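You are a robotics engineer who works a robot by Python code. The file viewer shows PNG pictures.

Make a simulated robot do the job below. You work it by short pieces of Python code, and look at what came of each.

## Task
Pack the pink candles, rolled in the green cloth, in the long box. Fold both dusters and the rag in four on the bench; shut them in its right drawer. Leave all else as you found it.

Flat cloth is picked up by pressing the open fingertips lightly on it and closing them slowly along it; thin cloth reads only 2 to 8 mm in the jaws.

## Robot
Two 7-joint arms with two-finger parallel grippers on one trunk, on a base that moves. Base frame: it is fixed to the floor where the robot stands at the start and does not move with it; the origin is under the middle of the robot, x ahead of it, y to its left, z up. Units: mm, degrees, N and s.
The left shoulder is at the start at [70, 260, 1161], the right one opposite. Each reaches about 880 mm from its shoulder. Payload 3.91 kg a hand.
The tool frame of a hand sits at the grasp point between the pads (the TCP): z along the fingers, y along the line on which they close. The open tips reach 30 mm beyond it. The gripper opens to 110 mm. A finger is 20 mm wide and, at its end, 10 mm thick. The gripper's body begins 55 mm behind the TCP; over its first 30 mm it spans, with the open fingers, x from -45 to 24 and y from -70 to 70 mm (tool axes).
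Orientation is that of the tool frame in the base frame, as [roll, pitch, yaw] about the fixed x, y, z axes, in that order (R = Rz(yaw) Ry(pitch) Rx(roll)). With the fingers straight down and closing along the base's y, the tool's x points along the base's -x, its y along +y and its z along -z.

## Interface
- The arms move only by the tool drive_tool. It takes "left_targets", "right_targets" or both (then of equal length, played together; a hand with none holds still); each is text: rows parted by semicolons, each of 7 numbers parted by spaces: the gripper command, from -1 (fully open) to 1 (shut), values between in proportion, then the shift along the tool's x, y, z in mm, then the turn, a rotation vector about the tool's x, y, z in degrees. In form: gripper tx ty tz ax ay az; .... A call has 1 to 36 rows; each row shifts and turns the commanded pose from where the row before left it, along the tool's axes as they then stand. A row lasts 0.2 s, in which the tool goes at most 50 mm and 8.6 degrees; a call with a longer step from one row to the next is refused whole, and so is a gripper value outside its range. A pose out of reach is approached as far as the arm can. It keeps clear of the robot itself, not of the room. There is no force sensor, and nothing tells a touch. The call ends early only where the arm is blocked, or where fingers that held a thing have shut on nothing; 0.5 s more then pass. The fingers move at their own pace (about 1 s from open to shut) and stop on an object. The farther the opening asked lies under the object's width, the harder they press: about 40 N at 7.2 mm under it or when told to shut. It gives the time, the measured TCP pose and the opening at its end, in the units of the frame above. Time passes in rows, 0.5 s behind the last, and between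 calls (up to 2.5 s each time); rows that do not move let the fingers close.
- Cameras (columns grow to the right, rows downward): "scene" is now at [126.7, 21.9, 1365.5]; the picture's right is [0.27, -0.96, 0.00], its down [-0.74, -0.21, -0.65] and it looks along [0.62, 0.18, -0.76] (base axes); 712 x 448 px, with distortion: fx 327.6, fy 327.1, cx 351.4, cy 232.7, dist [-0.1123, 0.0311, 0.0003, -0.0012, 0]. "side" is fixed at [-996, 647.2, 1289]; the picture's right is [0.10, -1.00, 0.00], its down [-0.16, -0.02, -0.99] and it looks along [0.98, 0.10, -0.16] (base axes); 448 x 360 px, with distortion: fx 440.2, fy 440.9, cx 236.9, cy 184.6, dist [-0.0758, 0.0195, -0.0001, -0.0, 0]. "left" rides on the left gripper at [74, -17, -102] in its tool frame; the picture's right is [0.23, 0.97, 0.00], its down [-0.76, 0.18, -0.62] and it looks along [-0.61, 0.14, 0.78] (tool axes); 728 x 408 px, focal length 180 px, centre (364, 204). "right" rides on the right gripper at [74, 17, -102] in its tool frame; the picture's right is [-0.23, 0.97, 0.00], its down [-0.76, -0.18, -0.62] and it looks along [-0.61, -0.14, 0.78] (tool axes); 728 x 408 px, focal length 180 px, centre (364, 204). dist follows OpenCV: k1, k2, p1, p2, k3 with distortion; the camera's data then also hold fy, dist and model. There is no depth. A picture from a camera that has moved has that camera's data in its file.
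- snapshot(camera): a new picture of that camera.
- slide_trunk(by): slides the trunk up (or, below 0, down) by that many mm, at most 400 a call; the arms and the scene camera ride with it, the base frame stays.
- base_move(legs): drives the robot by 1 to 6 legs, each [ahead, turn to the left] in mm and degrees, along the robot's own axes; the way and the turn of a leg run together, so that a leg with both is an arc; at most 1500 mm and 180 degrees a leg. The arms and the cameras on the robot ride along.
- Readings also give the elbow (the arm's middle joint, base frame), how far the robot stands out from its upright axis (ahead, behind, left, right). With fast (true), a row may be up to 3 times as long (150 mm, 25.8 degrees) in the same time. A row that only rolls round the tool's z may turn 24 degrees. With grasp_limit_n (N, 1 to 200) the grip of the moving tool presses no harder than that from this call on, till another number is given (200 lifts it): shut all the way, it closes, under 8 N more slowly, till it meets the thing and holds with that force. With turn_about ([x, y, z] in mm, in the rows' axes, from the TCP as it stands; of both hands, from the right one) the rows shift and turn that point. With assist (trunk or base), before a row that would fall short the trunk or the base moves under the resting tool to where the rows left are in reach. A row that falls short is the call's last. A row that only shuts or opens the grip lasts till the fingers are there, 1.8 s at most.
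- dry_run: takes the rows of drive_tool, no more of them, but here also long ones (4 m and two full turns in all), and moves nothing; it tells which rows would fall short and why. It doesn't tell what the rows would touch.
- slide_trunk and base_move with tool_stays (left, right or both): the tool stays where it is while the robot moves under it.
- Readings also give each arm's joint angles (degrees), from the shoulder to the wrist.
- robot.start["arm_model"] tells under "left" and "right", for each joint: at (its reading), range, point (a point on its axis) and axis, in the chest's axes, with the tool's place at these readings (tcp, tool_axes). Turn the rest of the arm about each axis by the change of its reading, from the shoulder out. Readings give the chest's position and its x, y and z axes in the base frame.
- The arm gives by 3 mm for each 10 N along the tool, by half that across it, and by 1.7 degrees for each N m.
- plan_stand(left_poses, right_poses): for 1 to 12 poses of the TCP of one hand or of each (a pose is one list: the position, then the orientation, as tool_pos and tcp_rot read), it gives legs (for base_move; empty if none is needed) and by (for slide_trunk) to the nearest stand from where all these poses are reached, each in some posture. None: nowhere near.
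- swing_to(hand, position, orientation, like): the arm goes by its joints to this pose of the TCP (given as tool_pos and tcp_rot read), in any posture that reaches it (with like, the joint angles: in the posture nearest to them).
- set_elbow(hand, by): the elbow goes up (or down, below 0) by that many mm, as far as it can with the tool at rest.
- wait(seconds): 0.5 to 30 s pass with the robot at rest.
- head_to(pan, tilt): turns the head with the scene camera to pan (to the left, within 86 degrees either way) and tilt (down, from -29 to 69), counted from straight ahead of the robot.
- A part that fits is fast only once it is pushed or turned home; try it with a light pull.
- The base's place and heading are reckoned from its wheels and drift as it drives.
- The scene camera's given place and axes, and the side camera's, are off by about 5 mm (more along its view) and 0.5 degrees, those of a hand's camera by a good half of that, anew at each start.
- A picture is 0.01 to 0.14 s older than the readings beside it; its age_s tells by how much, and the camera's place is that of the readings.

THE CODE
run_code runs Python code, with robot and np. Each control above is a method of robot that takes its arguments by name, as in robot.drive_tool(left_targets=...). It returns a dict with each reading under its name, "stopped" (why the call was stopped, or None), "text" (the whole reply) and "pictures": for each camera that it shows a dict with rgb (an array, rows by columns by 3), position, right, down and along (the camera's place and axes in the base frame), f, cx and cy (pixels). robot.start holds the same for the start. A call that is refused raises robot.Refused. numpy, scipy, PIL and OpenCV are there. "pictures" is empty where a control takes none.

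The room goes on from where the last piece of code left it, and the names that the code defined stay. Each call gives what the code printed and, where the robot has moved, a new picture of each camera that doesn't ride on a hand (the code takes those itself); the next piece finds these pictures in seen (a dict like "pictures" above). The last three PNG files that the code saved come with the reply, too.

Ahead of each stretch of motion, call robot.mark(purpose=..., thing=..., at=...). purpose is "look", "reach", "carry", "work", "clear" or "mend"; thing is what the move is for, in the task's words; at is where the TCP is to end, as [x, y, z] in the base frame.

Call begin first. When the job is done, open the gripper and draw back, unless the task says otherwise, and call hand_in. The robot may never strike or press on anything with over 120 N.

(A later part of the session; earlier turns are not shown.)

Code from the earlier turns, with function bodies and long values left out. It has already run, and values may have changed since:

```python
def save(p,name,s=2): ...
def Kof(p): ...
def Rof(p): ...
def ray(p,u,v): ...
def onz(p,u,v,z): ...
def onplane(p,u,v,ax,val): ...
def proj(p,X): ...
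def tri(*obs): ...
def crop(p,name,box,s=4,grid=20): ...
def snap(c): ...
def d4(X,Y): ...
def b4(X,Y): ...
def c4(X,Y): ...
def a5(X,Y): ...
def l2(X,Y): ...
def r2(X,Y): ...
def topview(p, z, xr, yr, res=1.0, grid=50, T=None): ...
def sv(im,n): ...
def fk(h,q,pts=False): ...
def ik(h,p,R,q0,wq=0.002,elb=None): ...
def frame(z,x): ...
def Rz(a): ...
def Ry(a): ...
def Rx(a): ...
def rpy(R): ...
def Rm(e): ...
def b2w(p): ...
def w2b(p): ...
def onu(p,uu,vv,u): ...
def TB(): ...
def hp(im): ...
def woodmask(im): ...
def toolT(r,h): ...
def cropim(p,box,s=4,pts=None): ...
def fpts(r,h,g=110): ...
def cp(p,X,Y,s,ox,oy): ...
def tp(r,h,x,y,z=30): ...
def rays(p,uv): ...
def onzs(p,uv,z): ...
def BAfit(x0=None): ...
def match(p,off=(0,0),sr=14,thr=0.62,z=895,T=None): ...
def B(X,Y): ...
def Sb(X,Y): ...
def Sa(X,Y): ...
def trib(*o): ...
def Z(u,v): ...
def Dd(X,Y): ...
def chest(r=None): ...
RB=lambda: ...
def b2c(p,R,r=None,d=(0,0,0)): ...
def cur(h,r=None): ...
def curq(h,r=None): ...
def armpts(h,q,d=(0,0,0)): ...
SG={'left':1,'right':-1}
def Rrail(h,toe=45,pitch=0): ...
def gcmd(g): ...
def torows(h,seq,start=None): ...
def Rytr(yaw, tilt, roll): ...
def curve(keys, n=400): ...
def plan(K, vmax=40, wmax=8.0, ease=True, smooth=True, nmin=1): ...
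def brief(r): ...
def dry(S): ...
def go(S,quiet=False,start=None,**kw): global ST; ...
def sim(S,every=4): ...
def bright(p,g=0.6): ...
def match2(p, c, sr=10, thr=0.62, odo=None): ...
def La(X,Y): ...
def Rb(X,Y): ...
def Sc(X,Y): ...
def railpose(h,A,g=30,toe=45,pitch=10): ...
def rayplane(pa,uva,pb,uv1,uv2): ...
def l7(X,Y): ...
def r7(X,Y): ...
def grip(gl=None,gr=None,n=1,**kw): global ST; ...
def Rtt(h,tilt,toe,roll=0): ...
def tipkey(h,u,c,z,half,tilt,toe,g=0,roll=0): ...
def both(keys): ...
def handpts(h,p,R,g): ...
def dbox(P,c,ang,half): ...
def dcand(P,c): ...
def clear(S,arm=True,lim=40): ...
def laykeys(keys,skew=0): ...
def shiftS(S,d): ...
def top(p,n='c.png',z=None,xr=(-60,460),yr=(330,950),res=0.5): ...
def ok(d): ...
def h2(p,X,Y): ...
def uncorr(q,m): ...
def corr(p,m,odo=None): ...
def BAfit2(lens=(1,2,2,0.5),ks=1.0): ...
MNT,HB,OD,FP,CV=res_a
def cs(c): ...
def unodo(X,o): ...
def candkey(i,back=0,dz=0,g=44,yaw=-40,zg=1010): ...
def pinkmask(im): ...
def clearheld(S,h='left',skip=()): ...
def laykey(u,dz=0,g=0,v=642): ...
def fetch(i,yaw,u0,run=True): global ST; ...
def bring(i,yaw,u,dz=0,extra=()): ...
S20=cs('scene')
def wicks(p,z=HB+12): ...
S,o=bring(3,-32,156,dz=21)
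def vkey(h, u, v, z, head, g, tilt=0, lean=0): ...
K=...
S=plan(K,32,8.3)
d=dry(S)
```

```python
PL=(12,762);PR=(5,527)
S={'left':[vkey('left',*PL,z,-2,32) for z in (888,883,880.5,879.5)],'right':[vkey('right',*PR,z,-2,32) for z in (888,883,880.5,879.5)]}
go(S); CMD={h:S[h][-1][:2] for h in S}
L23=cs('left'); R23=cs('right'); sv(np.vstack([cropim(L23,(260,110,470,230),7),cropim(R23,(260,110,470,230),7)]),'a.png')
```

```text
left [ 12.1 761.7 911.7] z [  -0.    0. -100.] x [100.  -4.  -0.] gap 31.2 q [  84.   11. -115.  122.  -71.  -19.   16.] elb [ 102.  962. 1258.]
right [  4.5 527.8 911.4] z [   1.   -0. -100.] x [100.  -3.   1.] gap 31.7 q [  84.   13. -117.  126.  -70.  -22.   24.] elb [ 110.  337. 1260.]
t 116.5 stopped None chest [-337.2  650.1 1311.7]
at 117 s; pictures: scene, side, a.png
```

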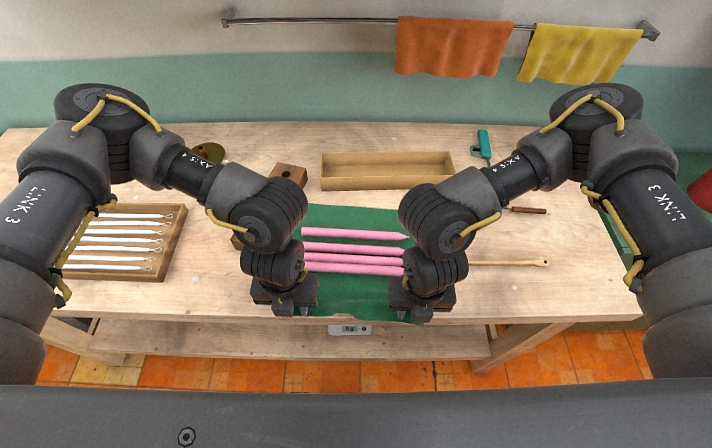

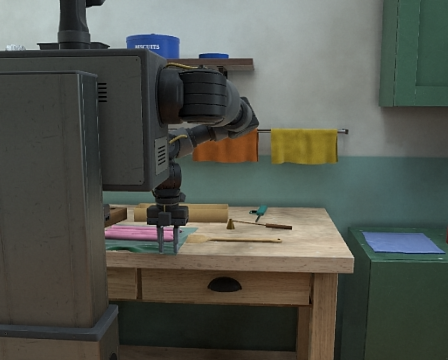

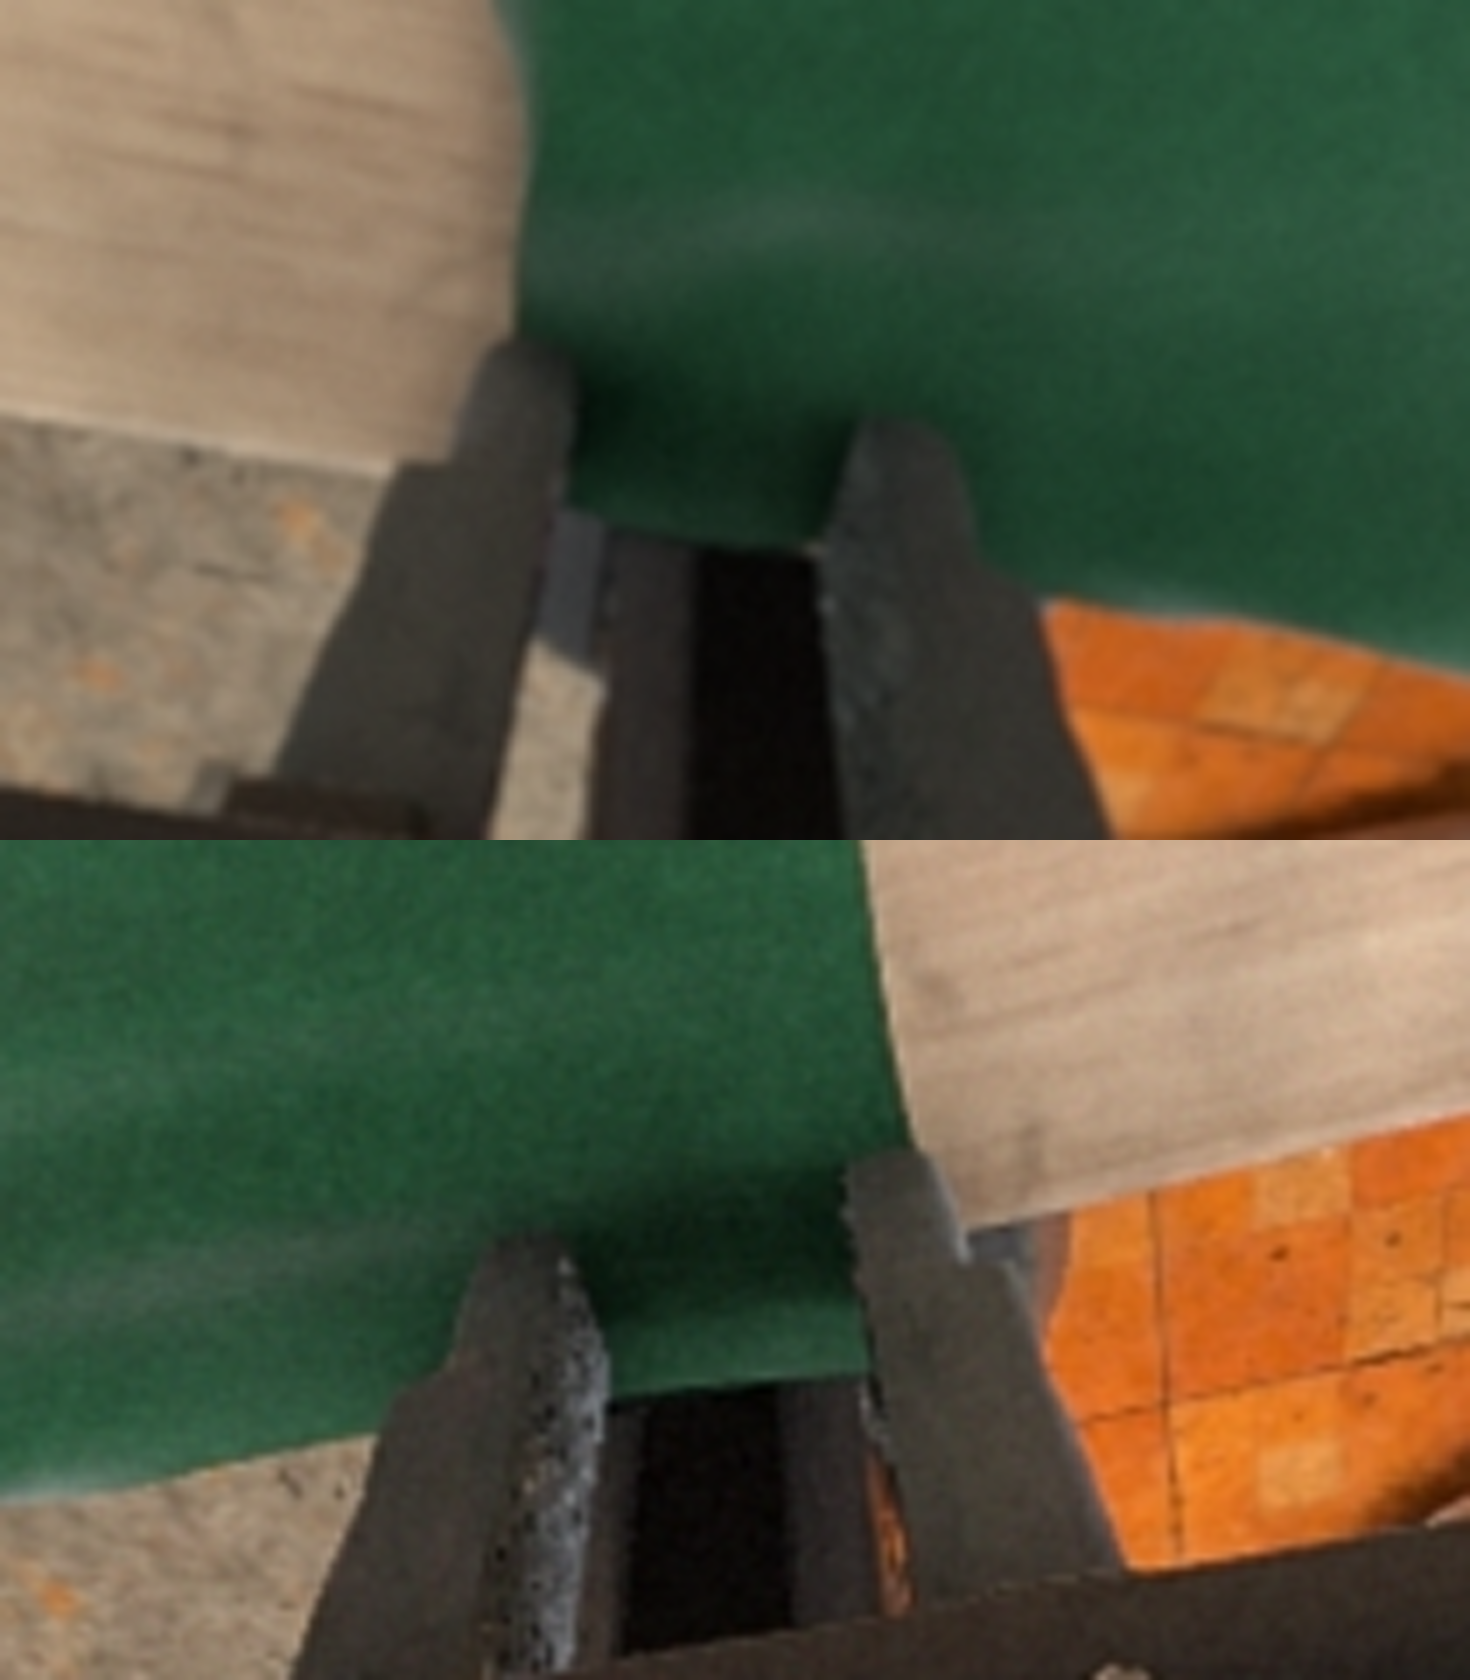

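```python
robot.mark(purpose='work',thing='the green cloth',at=b2w([226,745,925]).round().tolist())
gs=[32,27,22,17,12,6,0,0]
S={'left':[vkey('left',PL[0],PL[1]-(32-max(g,3))/2,878.8,-2,g) for g in gs],'right':[vkey('right',PR[0],PR[1]+(32-max(g,3))/2,878.8,-2,g) for g in gs]}
go(S,start=CMD,grasp_limit_n=200); CMD={h:S[h][-1][:2] for h in S}
L24=cs('left'); R24=cs('right'); sv(np.vstack([cropim(L24,(260,110,470,230),7),cropim(R24,(260,110,470,230),7)]),'a.png')
```

```text
left [ 12.3 747.4 911.8] z [   0.    0. -100.] x [100.  -4.  -0.] gap 2.0 q [  84.    9. -115.  121.  -70.  -18.   18.] elb [ 104.  946. 1261.]
right [  3.8 541.  911.4] z [   1.   -0. -100.] x [100.  -3.   1.] gap 1.8 q [  84.   11. -116.  126.  -70.  -21.   25.] elb [ 111.  351. 1258.]
t 118.3 stopped None chest [-337.6  650.  1309.9]
at 118 s; pictures: scene, side, a.png
```

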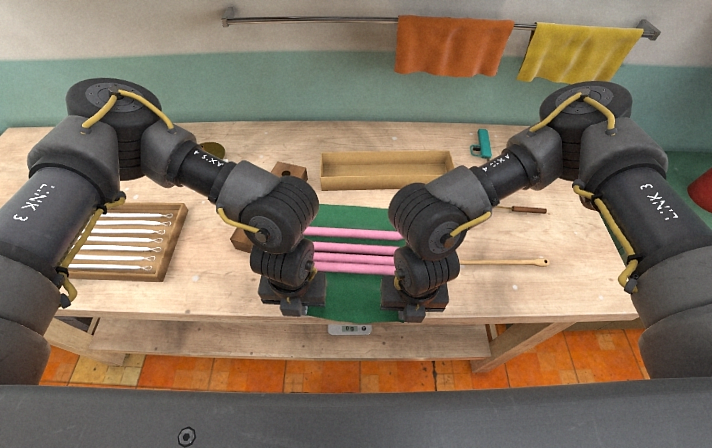

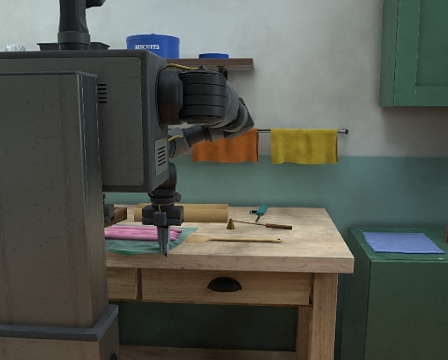

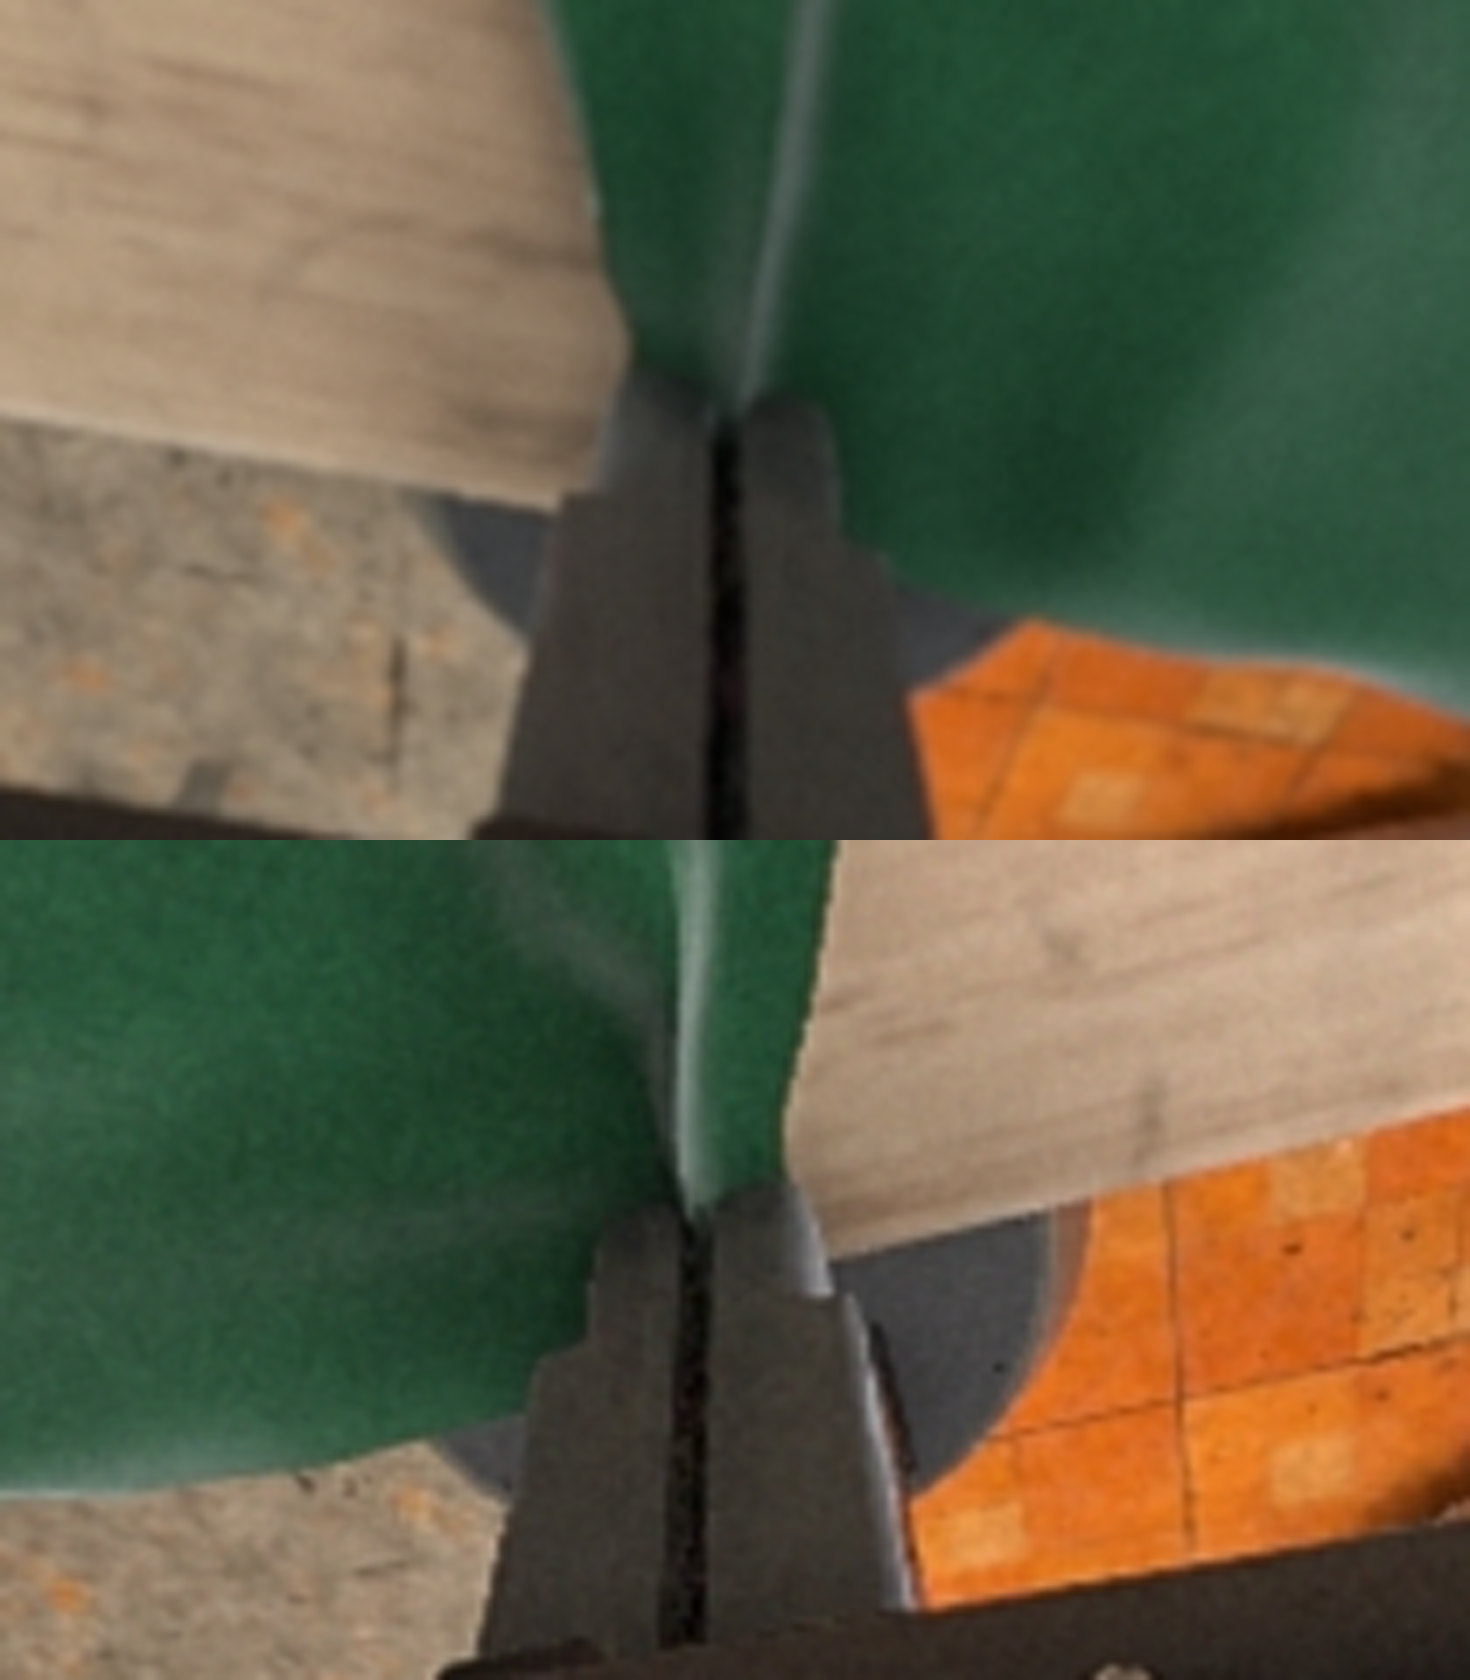

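```python
def flap(keys,c=644,half=104,sk=5.5):
    return {h:[vkey(h,u+SG[h]*sk,c+SG[h]*half-0.02*(u-8),z,-3+SG[h]*r,0) for u,z,r in keys] for h in('left','right')}
K=flap([(12,900,10),(40,938,42),(92,966,82),(125,962,104)])
S=plan(K,22,8.3); clear(S); d=dry(S)
if ok(d):
    go(S,start=CMD); print([S[h][-1][0] for h in S])
    L25=cs('left'); R25=cs('right'); S25=cs('scene'); sv(np.vstack([cropim(L25,(130,0,600,250),3),cropim(R25,(130,0,600,250),3)]),'a.png'); crop(S25,'b.png',(250,170,460,340),7)
```

```text
left {'bench': (9.4, 0)} ikerr 0.0 qmin [  85.    9. -115.  105.  -72.  -17.   21.] qmax [  95.   12. -108.  123.  -71.    0.  102.]
right {'bench': (9.3, 0)} ikerr 0.0 qmin [  85.   11. -116.  111.  -72.  -20.   30.] qmax [  96.   17. -109.  128.  -71.   -2.  111.]
14 rows: every row is in reach
left [131.1 741.4 992.8] z [  -1.   -1. -100.] x [-19.  98.  -1.] gap 1.8 q [  96.   11. -111.  105.  -69.    2.  102.] elb [ 105.  962. 1342.]
right [118.7 541.6 992.9] z [   0.    2. -100.] x [-29. -96.  -2.] gap 2.0 q [  96.   16. -111.  112.  -69.   -2.  112.] elb [ 109.  319. 1340.]
t 121.5 stopped None chest [-336.4  650.  1310.5]
[array([130.5, 745.7, 992. ]), array([119.5, 537.7, 992. ])]
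at 122 s; pictures: scene, side, a.png, b.png
```

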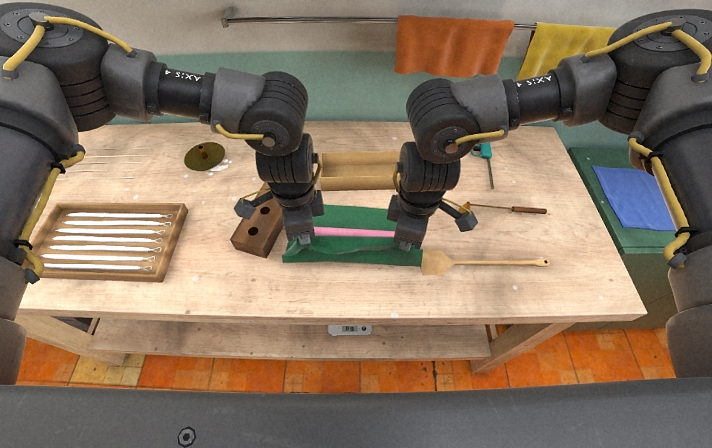

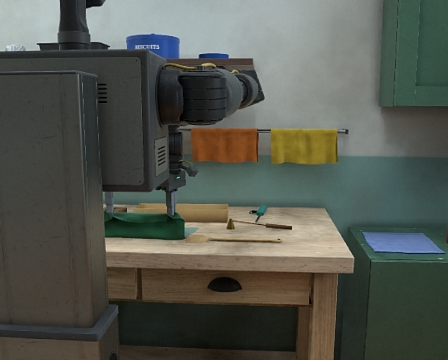

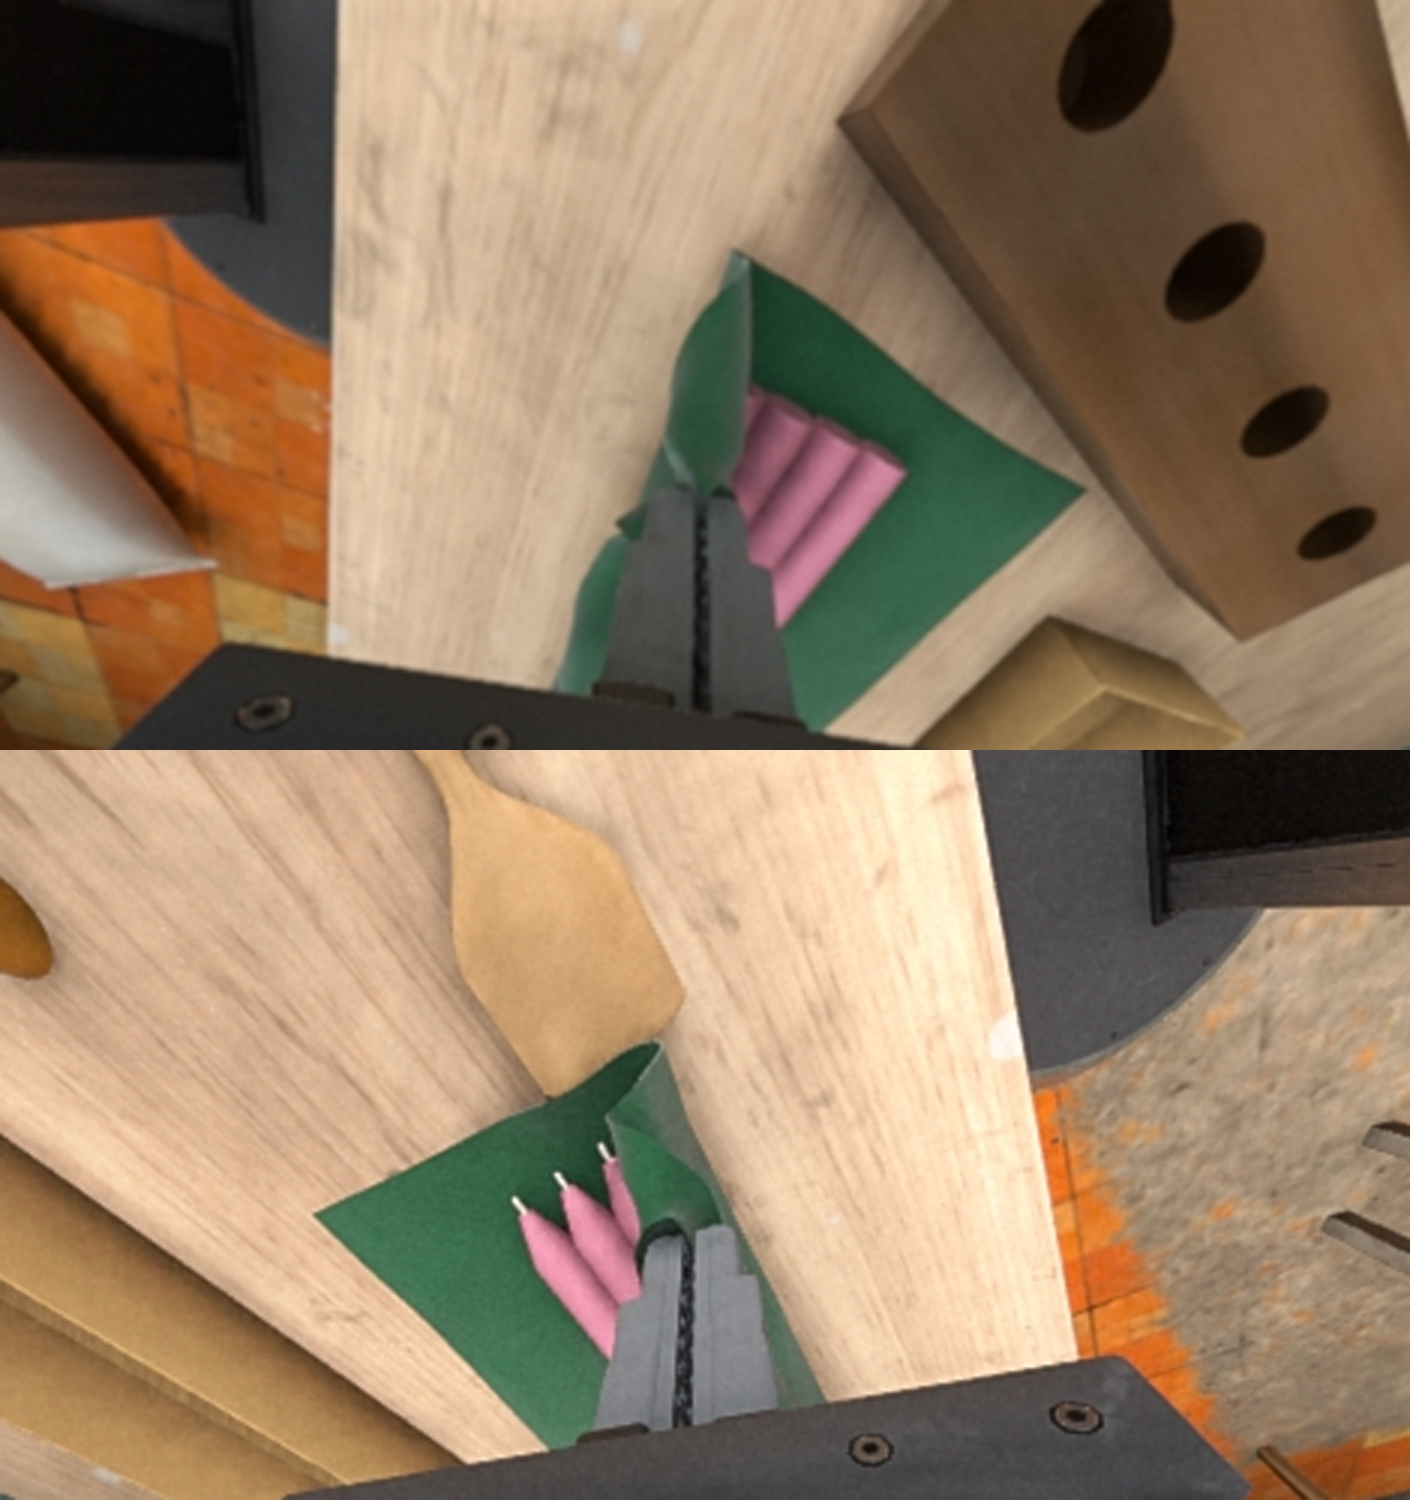

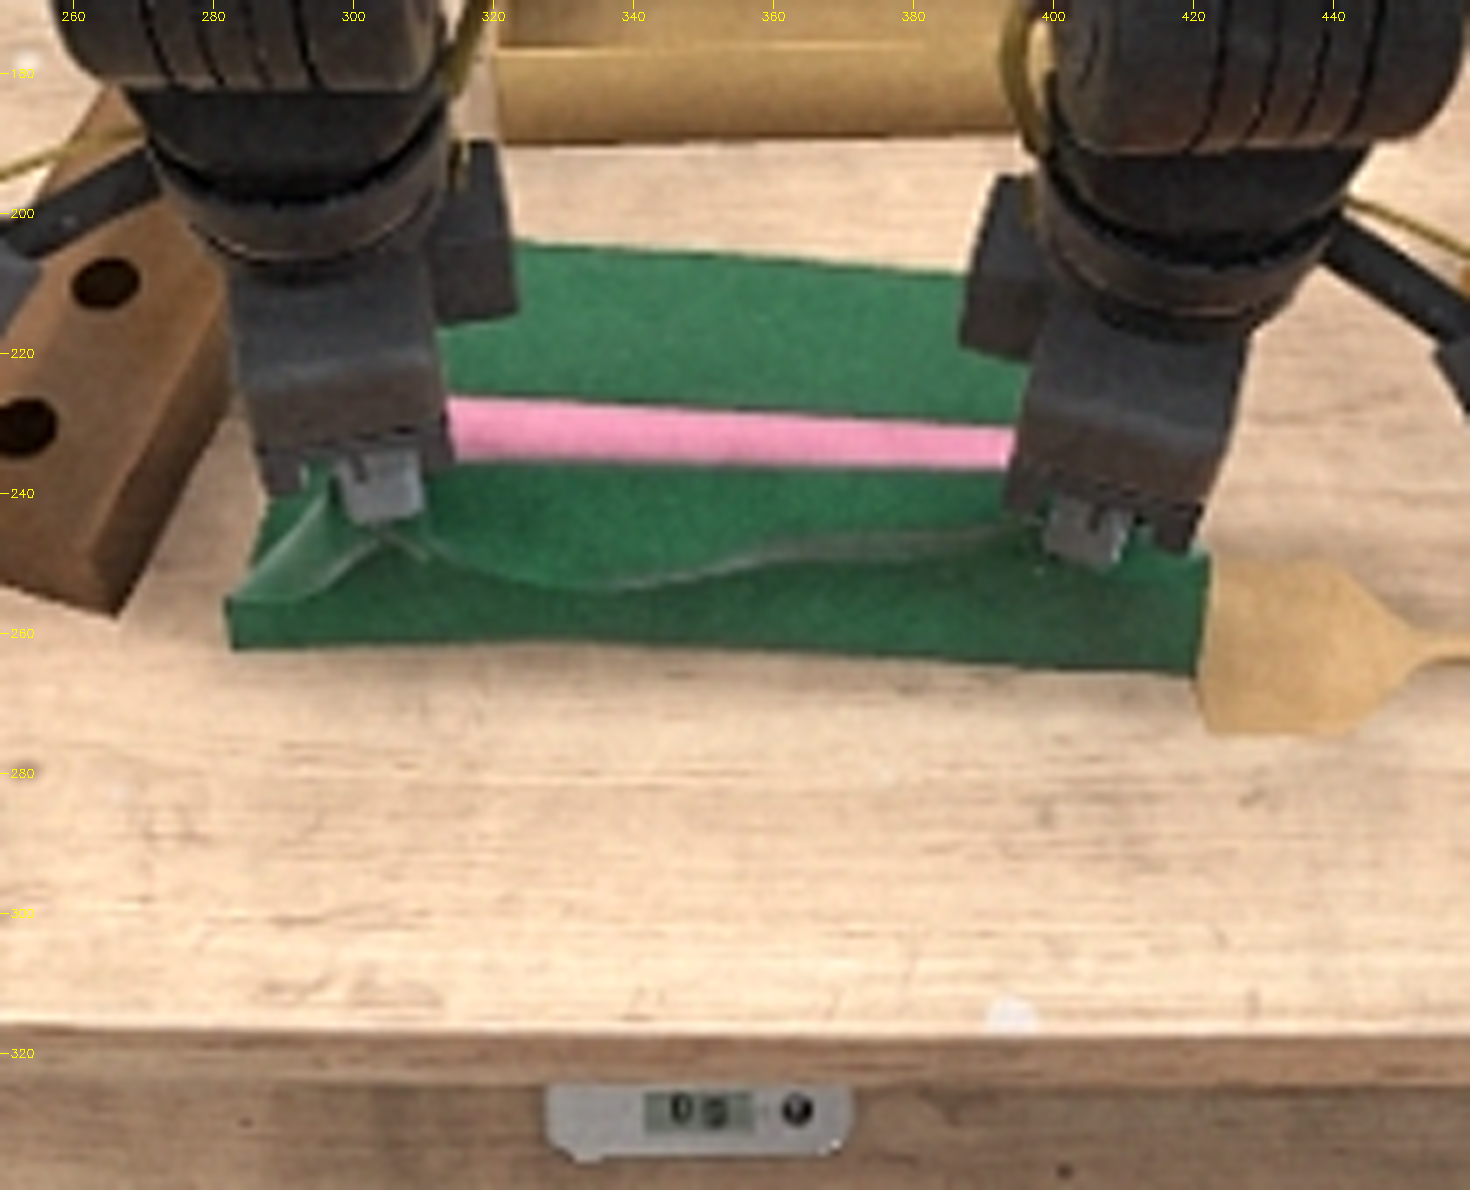

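```python
CMD={h:S[h][-1][:2] for h in S}
def flap2(keys,c=644,sk=5.5):
    return {h:[vkey(h,u+SG[h]*sk,c+SG[h]*half-0.02*(u-8),z,-3+SG[h]*r,0) for u,z,r,half in keys] for h in('left','right')}
K=flap2([(150,952,118,97),(192,928,140,94),(214,908,152,93),(220,898,156,93)])
S=plan(K,18,8); clear(S); d=dry(S)
if ok(d):
    go(S,start=CMD); CMD={h:S[h][-1][:2] for h in S}; print([S[h][-1][0] for h in S])
    L25=cs('left'); R25=cs('right'); S25=cs('scene'); sv(np.vstack([cropim(L25,(130,0,600,250),3),cropim(R25,(130,0,600,250),3)]),'a.png'); crop(S25,'b.png',(250,170,460,340),7)
```

```text
left {'bench': (18.1, 7)} ikerr 0.0 qmin [  87.    5. -111.   72.  -70.    2.  105.] qmax [  96.   11. -111.  103.  -69.    3.  131.]
right {'bench': (18.1, 7)} ikerr 0.0 qmin [  87.   11. -111.   81.  -70.   -1.  114.] qmax [  96.   16. -110.  109.  -69.    1.  140.]
8 rows: every row is in reach
left [225.7 731.4 932.8] z [  -1.   -1. -100.] x [-89.  46.   0.] gap 1.8 q [  87.    5. -111.   72.  -69.    4.  131.] elb [ 108.  919. 1279.]
right [213.2 549.2 933.7] z [   1.    1. -100.] x [-93. -36.  -1.] gap 2.0 q [  88.   11. -110.   82.  -69.    0.  140.] elb [ 114.  350. 1281.]
t 126.7 stopped None chest [-338.9  650.5 1307.2]
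[array([225.5, 732.8, 928. ]), array([214.5, 546.8, 928. ])]
at 127 s; pictures: scene, side, a.png, b.png
```

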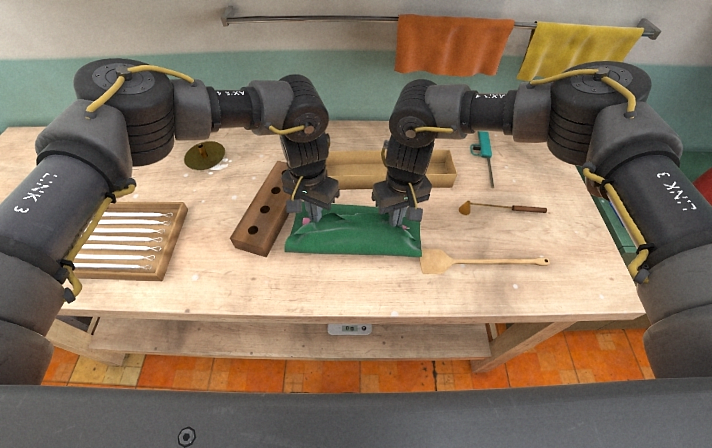

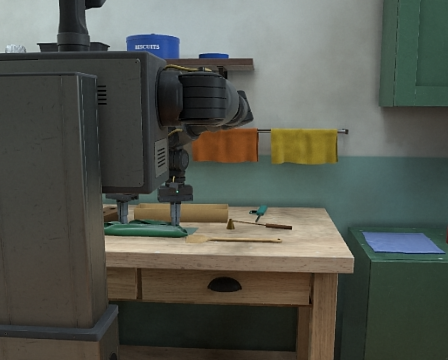

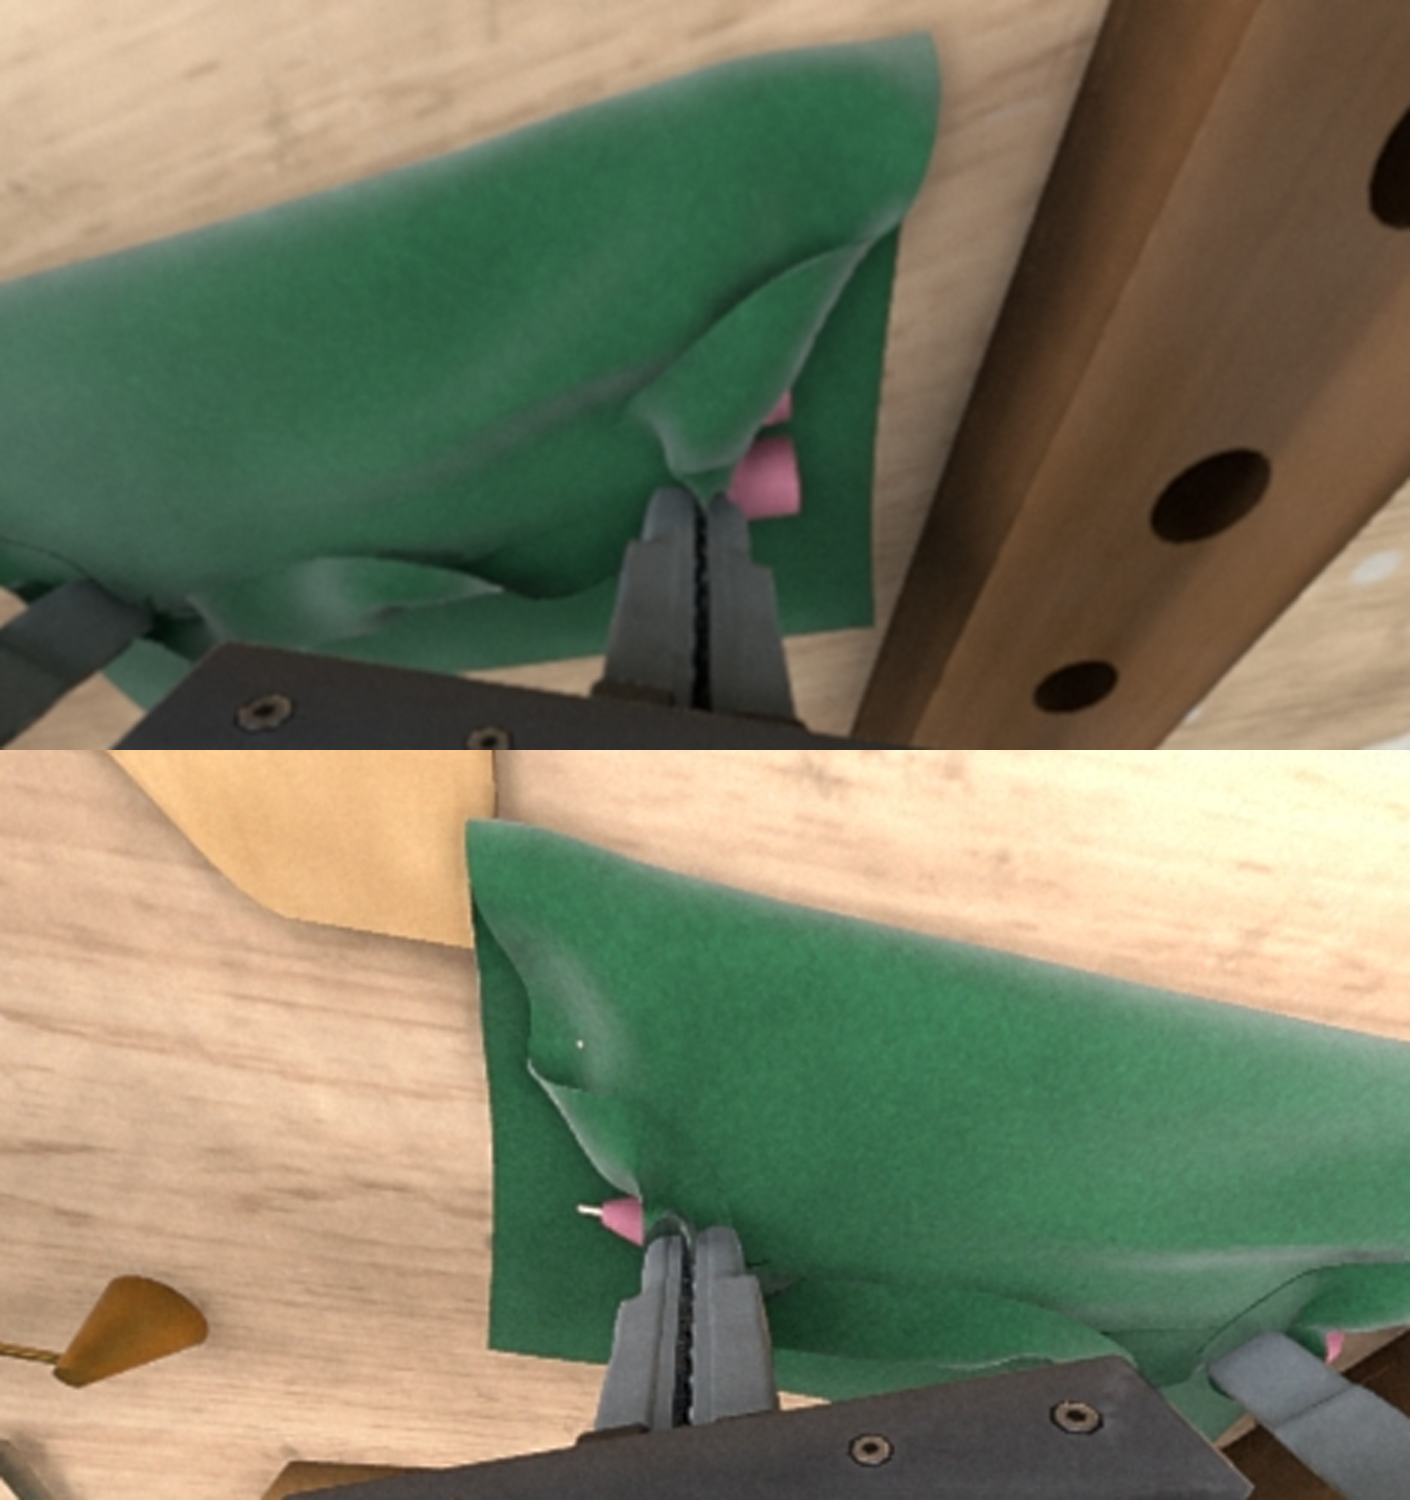

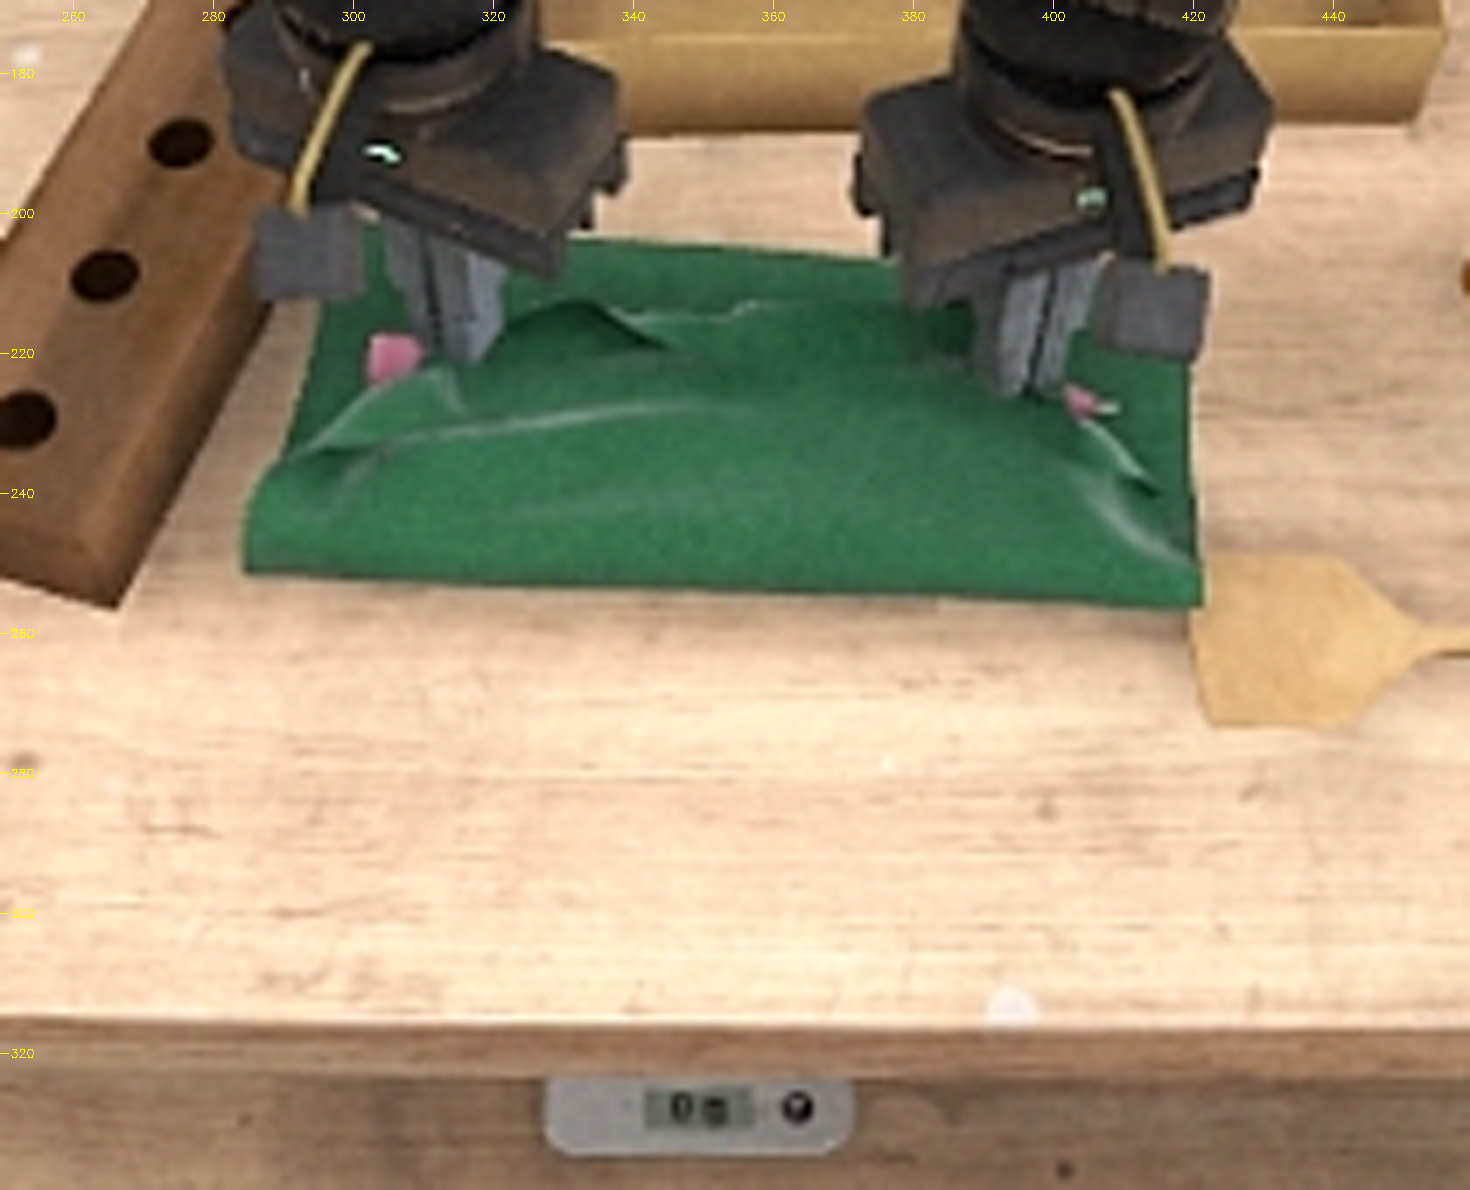

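```python
def pz(p,uv,z): return w2b(onz(p,*uv,z)).round(0)
print('butt far',pz(L25,cp(0,790,440,3,130,0),892),pz(L25,cp(0,798,512,3,130,0),892),'butt 2',pz(L25,cp(0,790,420,3,130,0),892))
print('wick far',pz(R25,cp(0,582,460,3,130,0),892),'wick poke',pz(R25,cp(0,580,294,3,130,0),892))
print('scene butt',pz(S25,cp(0,372,358,7,250,170),892),'wick',pz(S25,cp(0,1115,408,7,250,170),892))
top(S25,z=HB+12,xr=(60,340),yr=(440,840),res=0.3)
```

```text
butt far [212. 759. 892.] [233. 759. 892.] butt 2 [206. 760. 892.]
wick far [208. 517. 892.] wick poke [167. 516. 892.]
scene butt [223. 762. 892.] wick [205. 516. 892.]
at 127 s; pictures: c.png
```

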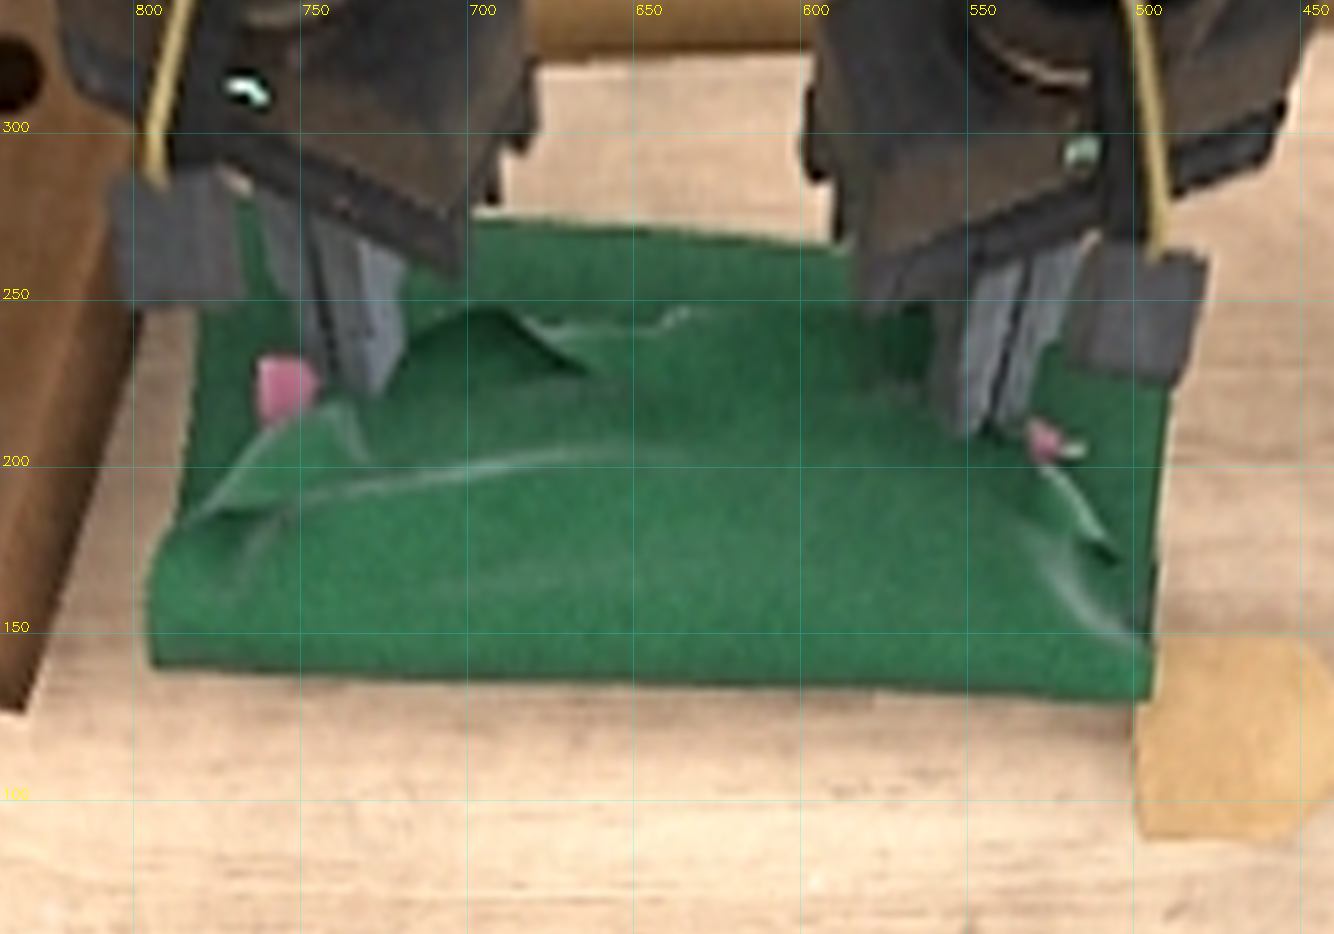

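```python
def flap3(keys,c=644,sk=5.5):
    return {h:[vkey(h,u+SG[h]*sk,c+SG[h]*half-0.02*(u-8),z,-3+SG[h]*r,g) for u,z,r,half,g in keys] for h in('left','right')}
pre=flap3([(223,905,156,93,0),(226,906,156,93,0),(226,906,156,93,16)])
go(pre,start=CMD,quiet=True)
K=flap3([(230,907,156,110,16),(232,909,152,130,16),(226,935,135,132,40),(196,950,100,104,90),(182,945,90,90,106)])
S=plan(K,20,8.3); clear(S); d=dry(S)
if ok(d):
    go(S)
    L26=cs('left'); R26=cs('right'); S26=cs('scene'); sv(np.vstack([cropim(L26,(130,0,600,250),3),cropim(R26,(130,0,600,250),3)]),'a.png'); crop(S26,'b.png',(250,170,460,300),7)
```

```text
left {'stand': (9.8, 3), 'bench': (26.6, 0)} ikerr 0.0 qmin [  88.    5. -117.   71.  -69.    5.   80.] qmax [  97.   10. -111.   89.  -63.    8.  129.]
right {'bench': (27.1, 0)} ikerr 0.0 qmin [  88.   12. -116.   80.  -70.    2.   87.] qmax [  97.   16. -110.   96.  -65.    5.  138.]
11 rows: every row is in reach
left [186.3 730.8 974.8] z [   1.   -0. -100.] x [  6. 100.   0.] gap 106.0 q [  97.    6. -118.   90.  -63.    6.   80.] elb [ 107.  930. 1342.]
right [176.7 551.1 975. ] z [   0.    0. -100.] x [  -5. -100.   -0.] gap 106.0 q [  96.   12. -116.   96.  -65.    3.   87.] elb [ 113.  345. 1338.]
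t 130.5 stopped None chest [-336.6  650.3 1310.8]
at 131 s; pictures: scene, side, a.png, b.png
```

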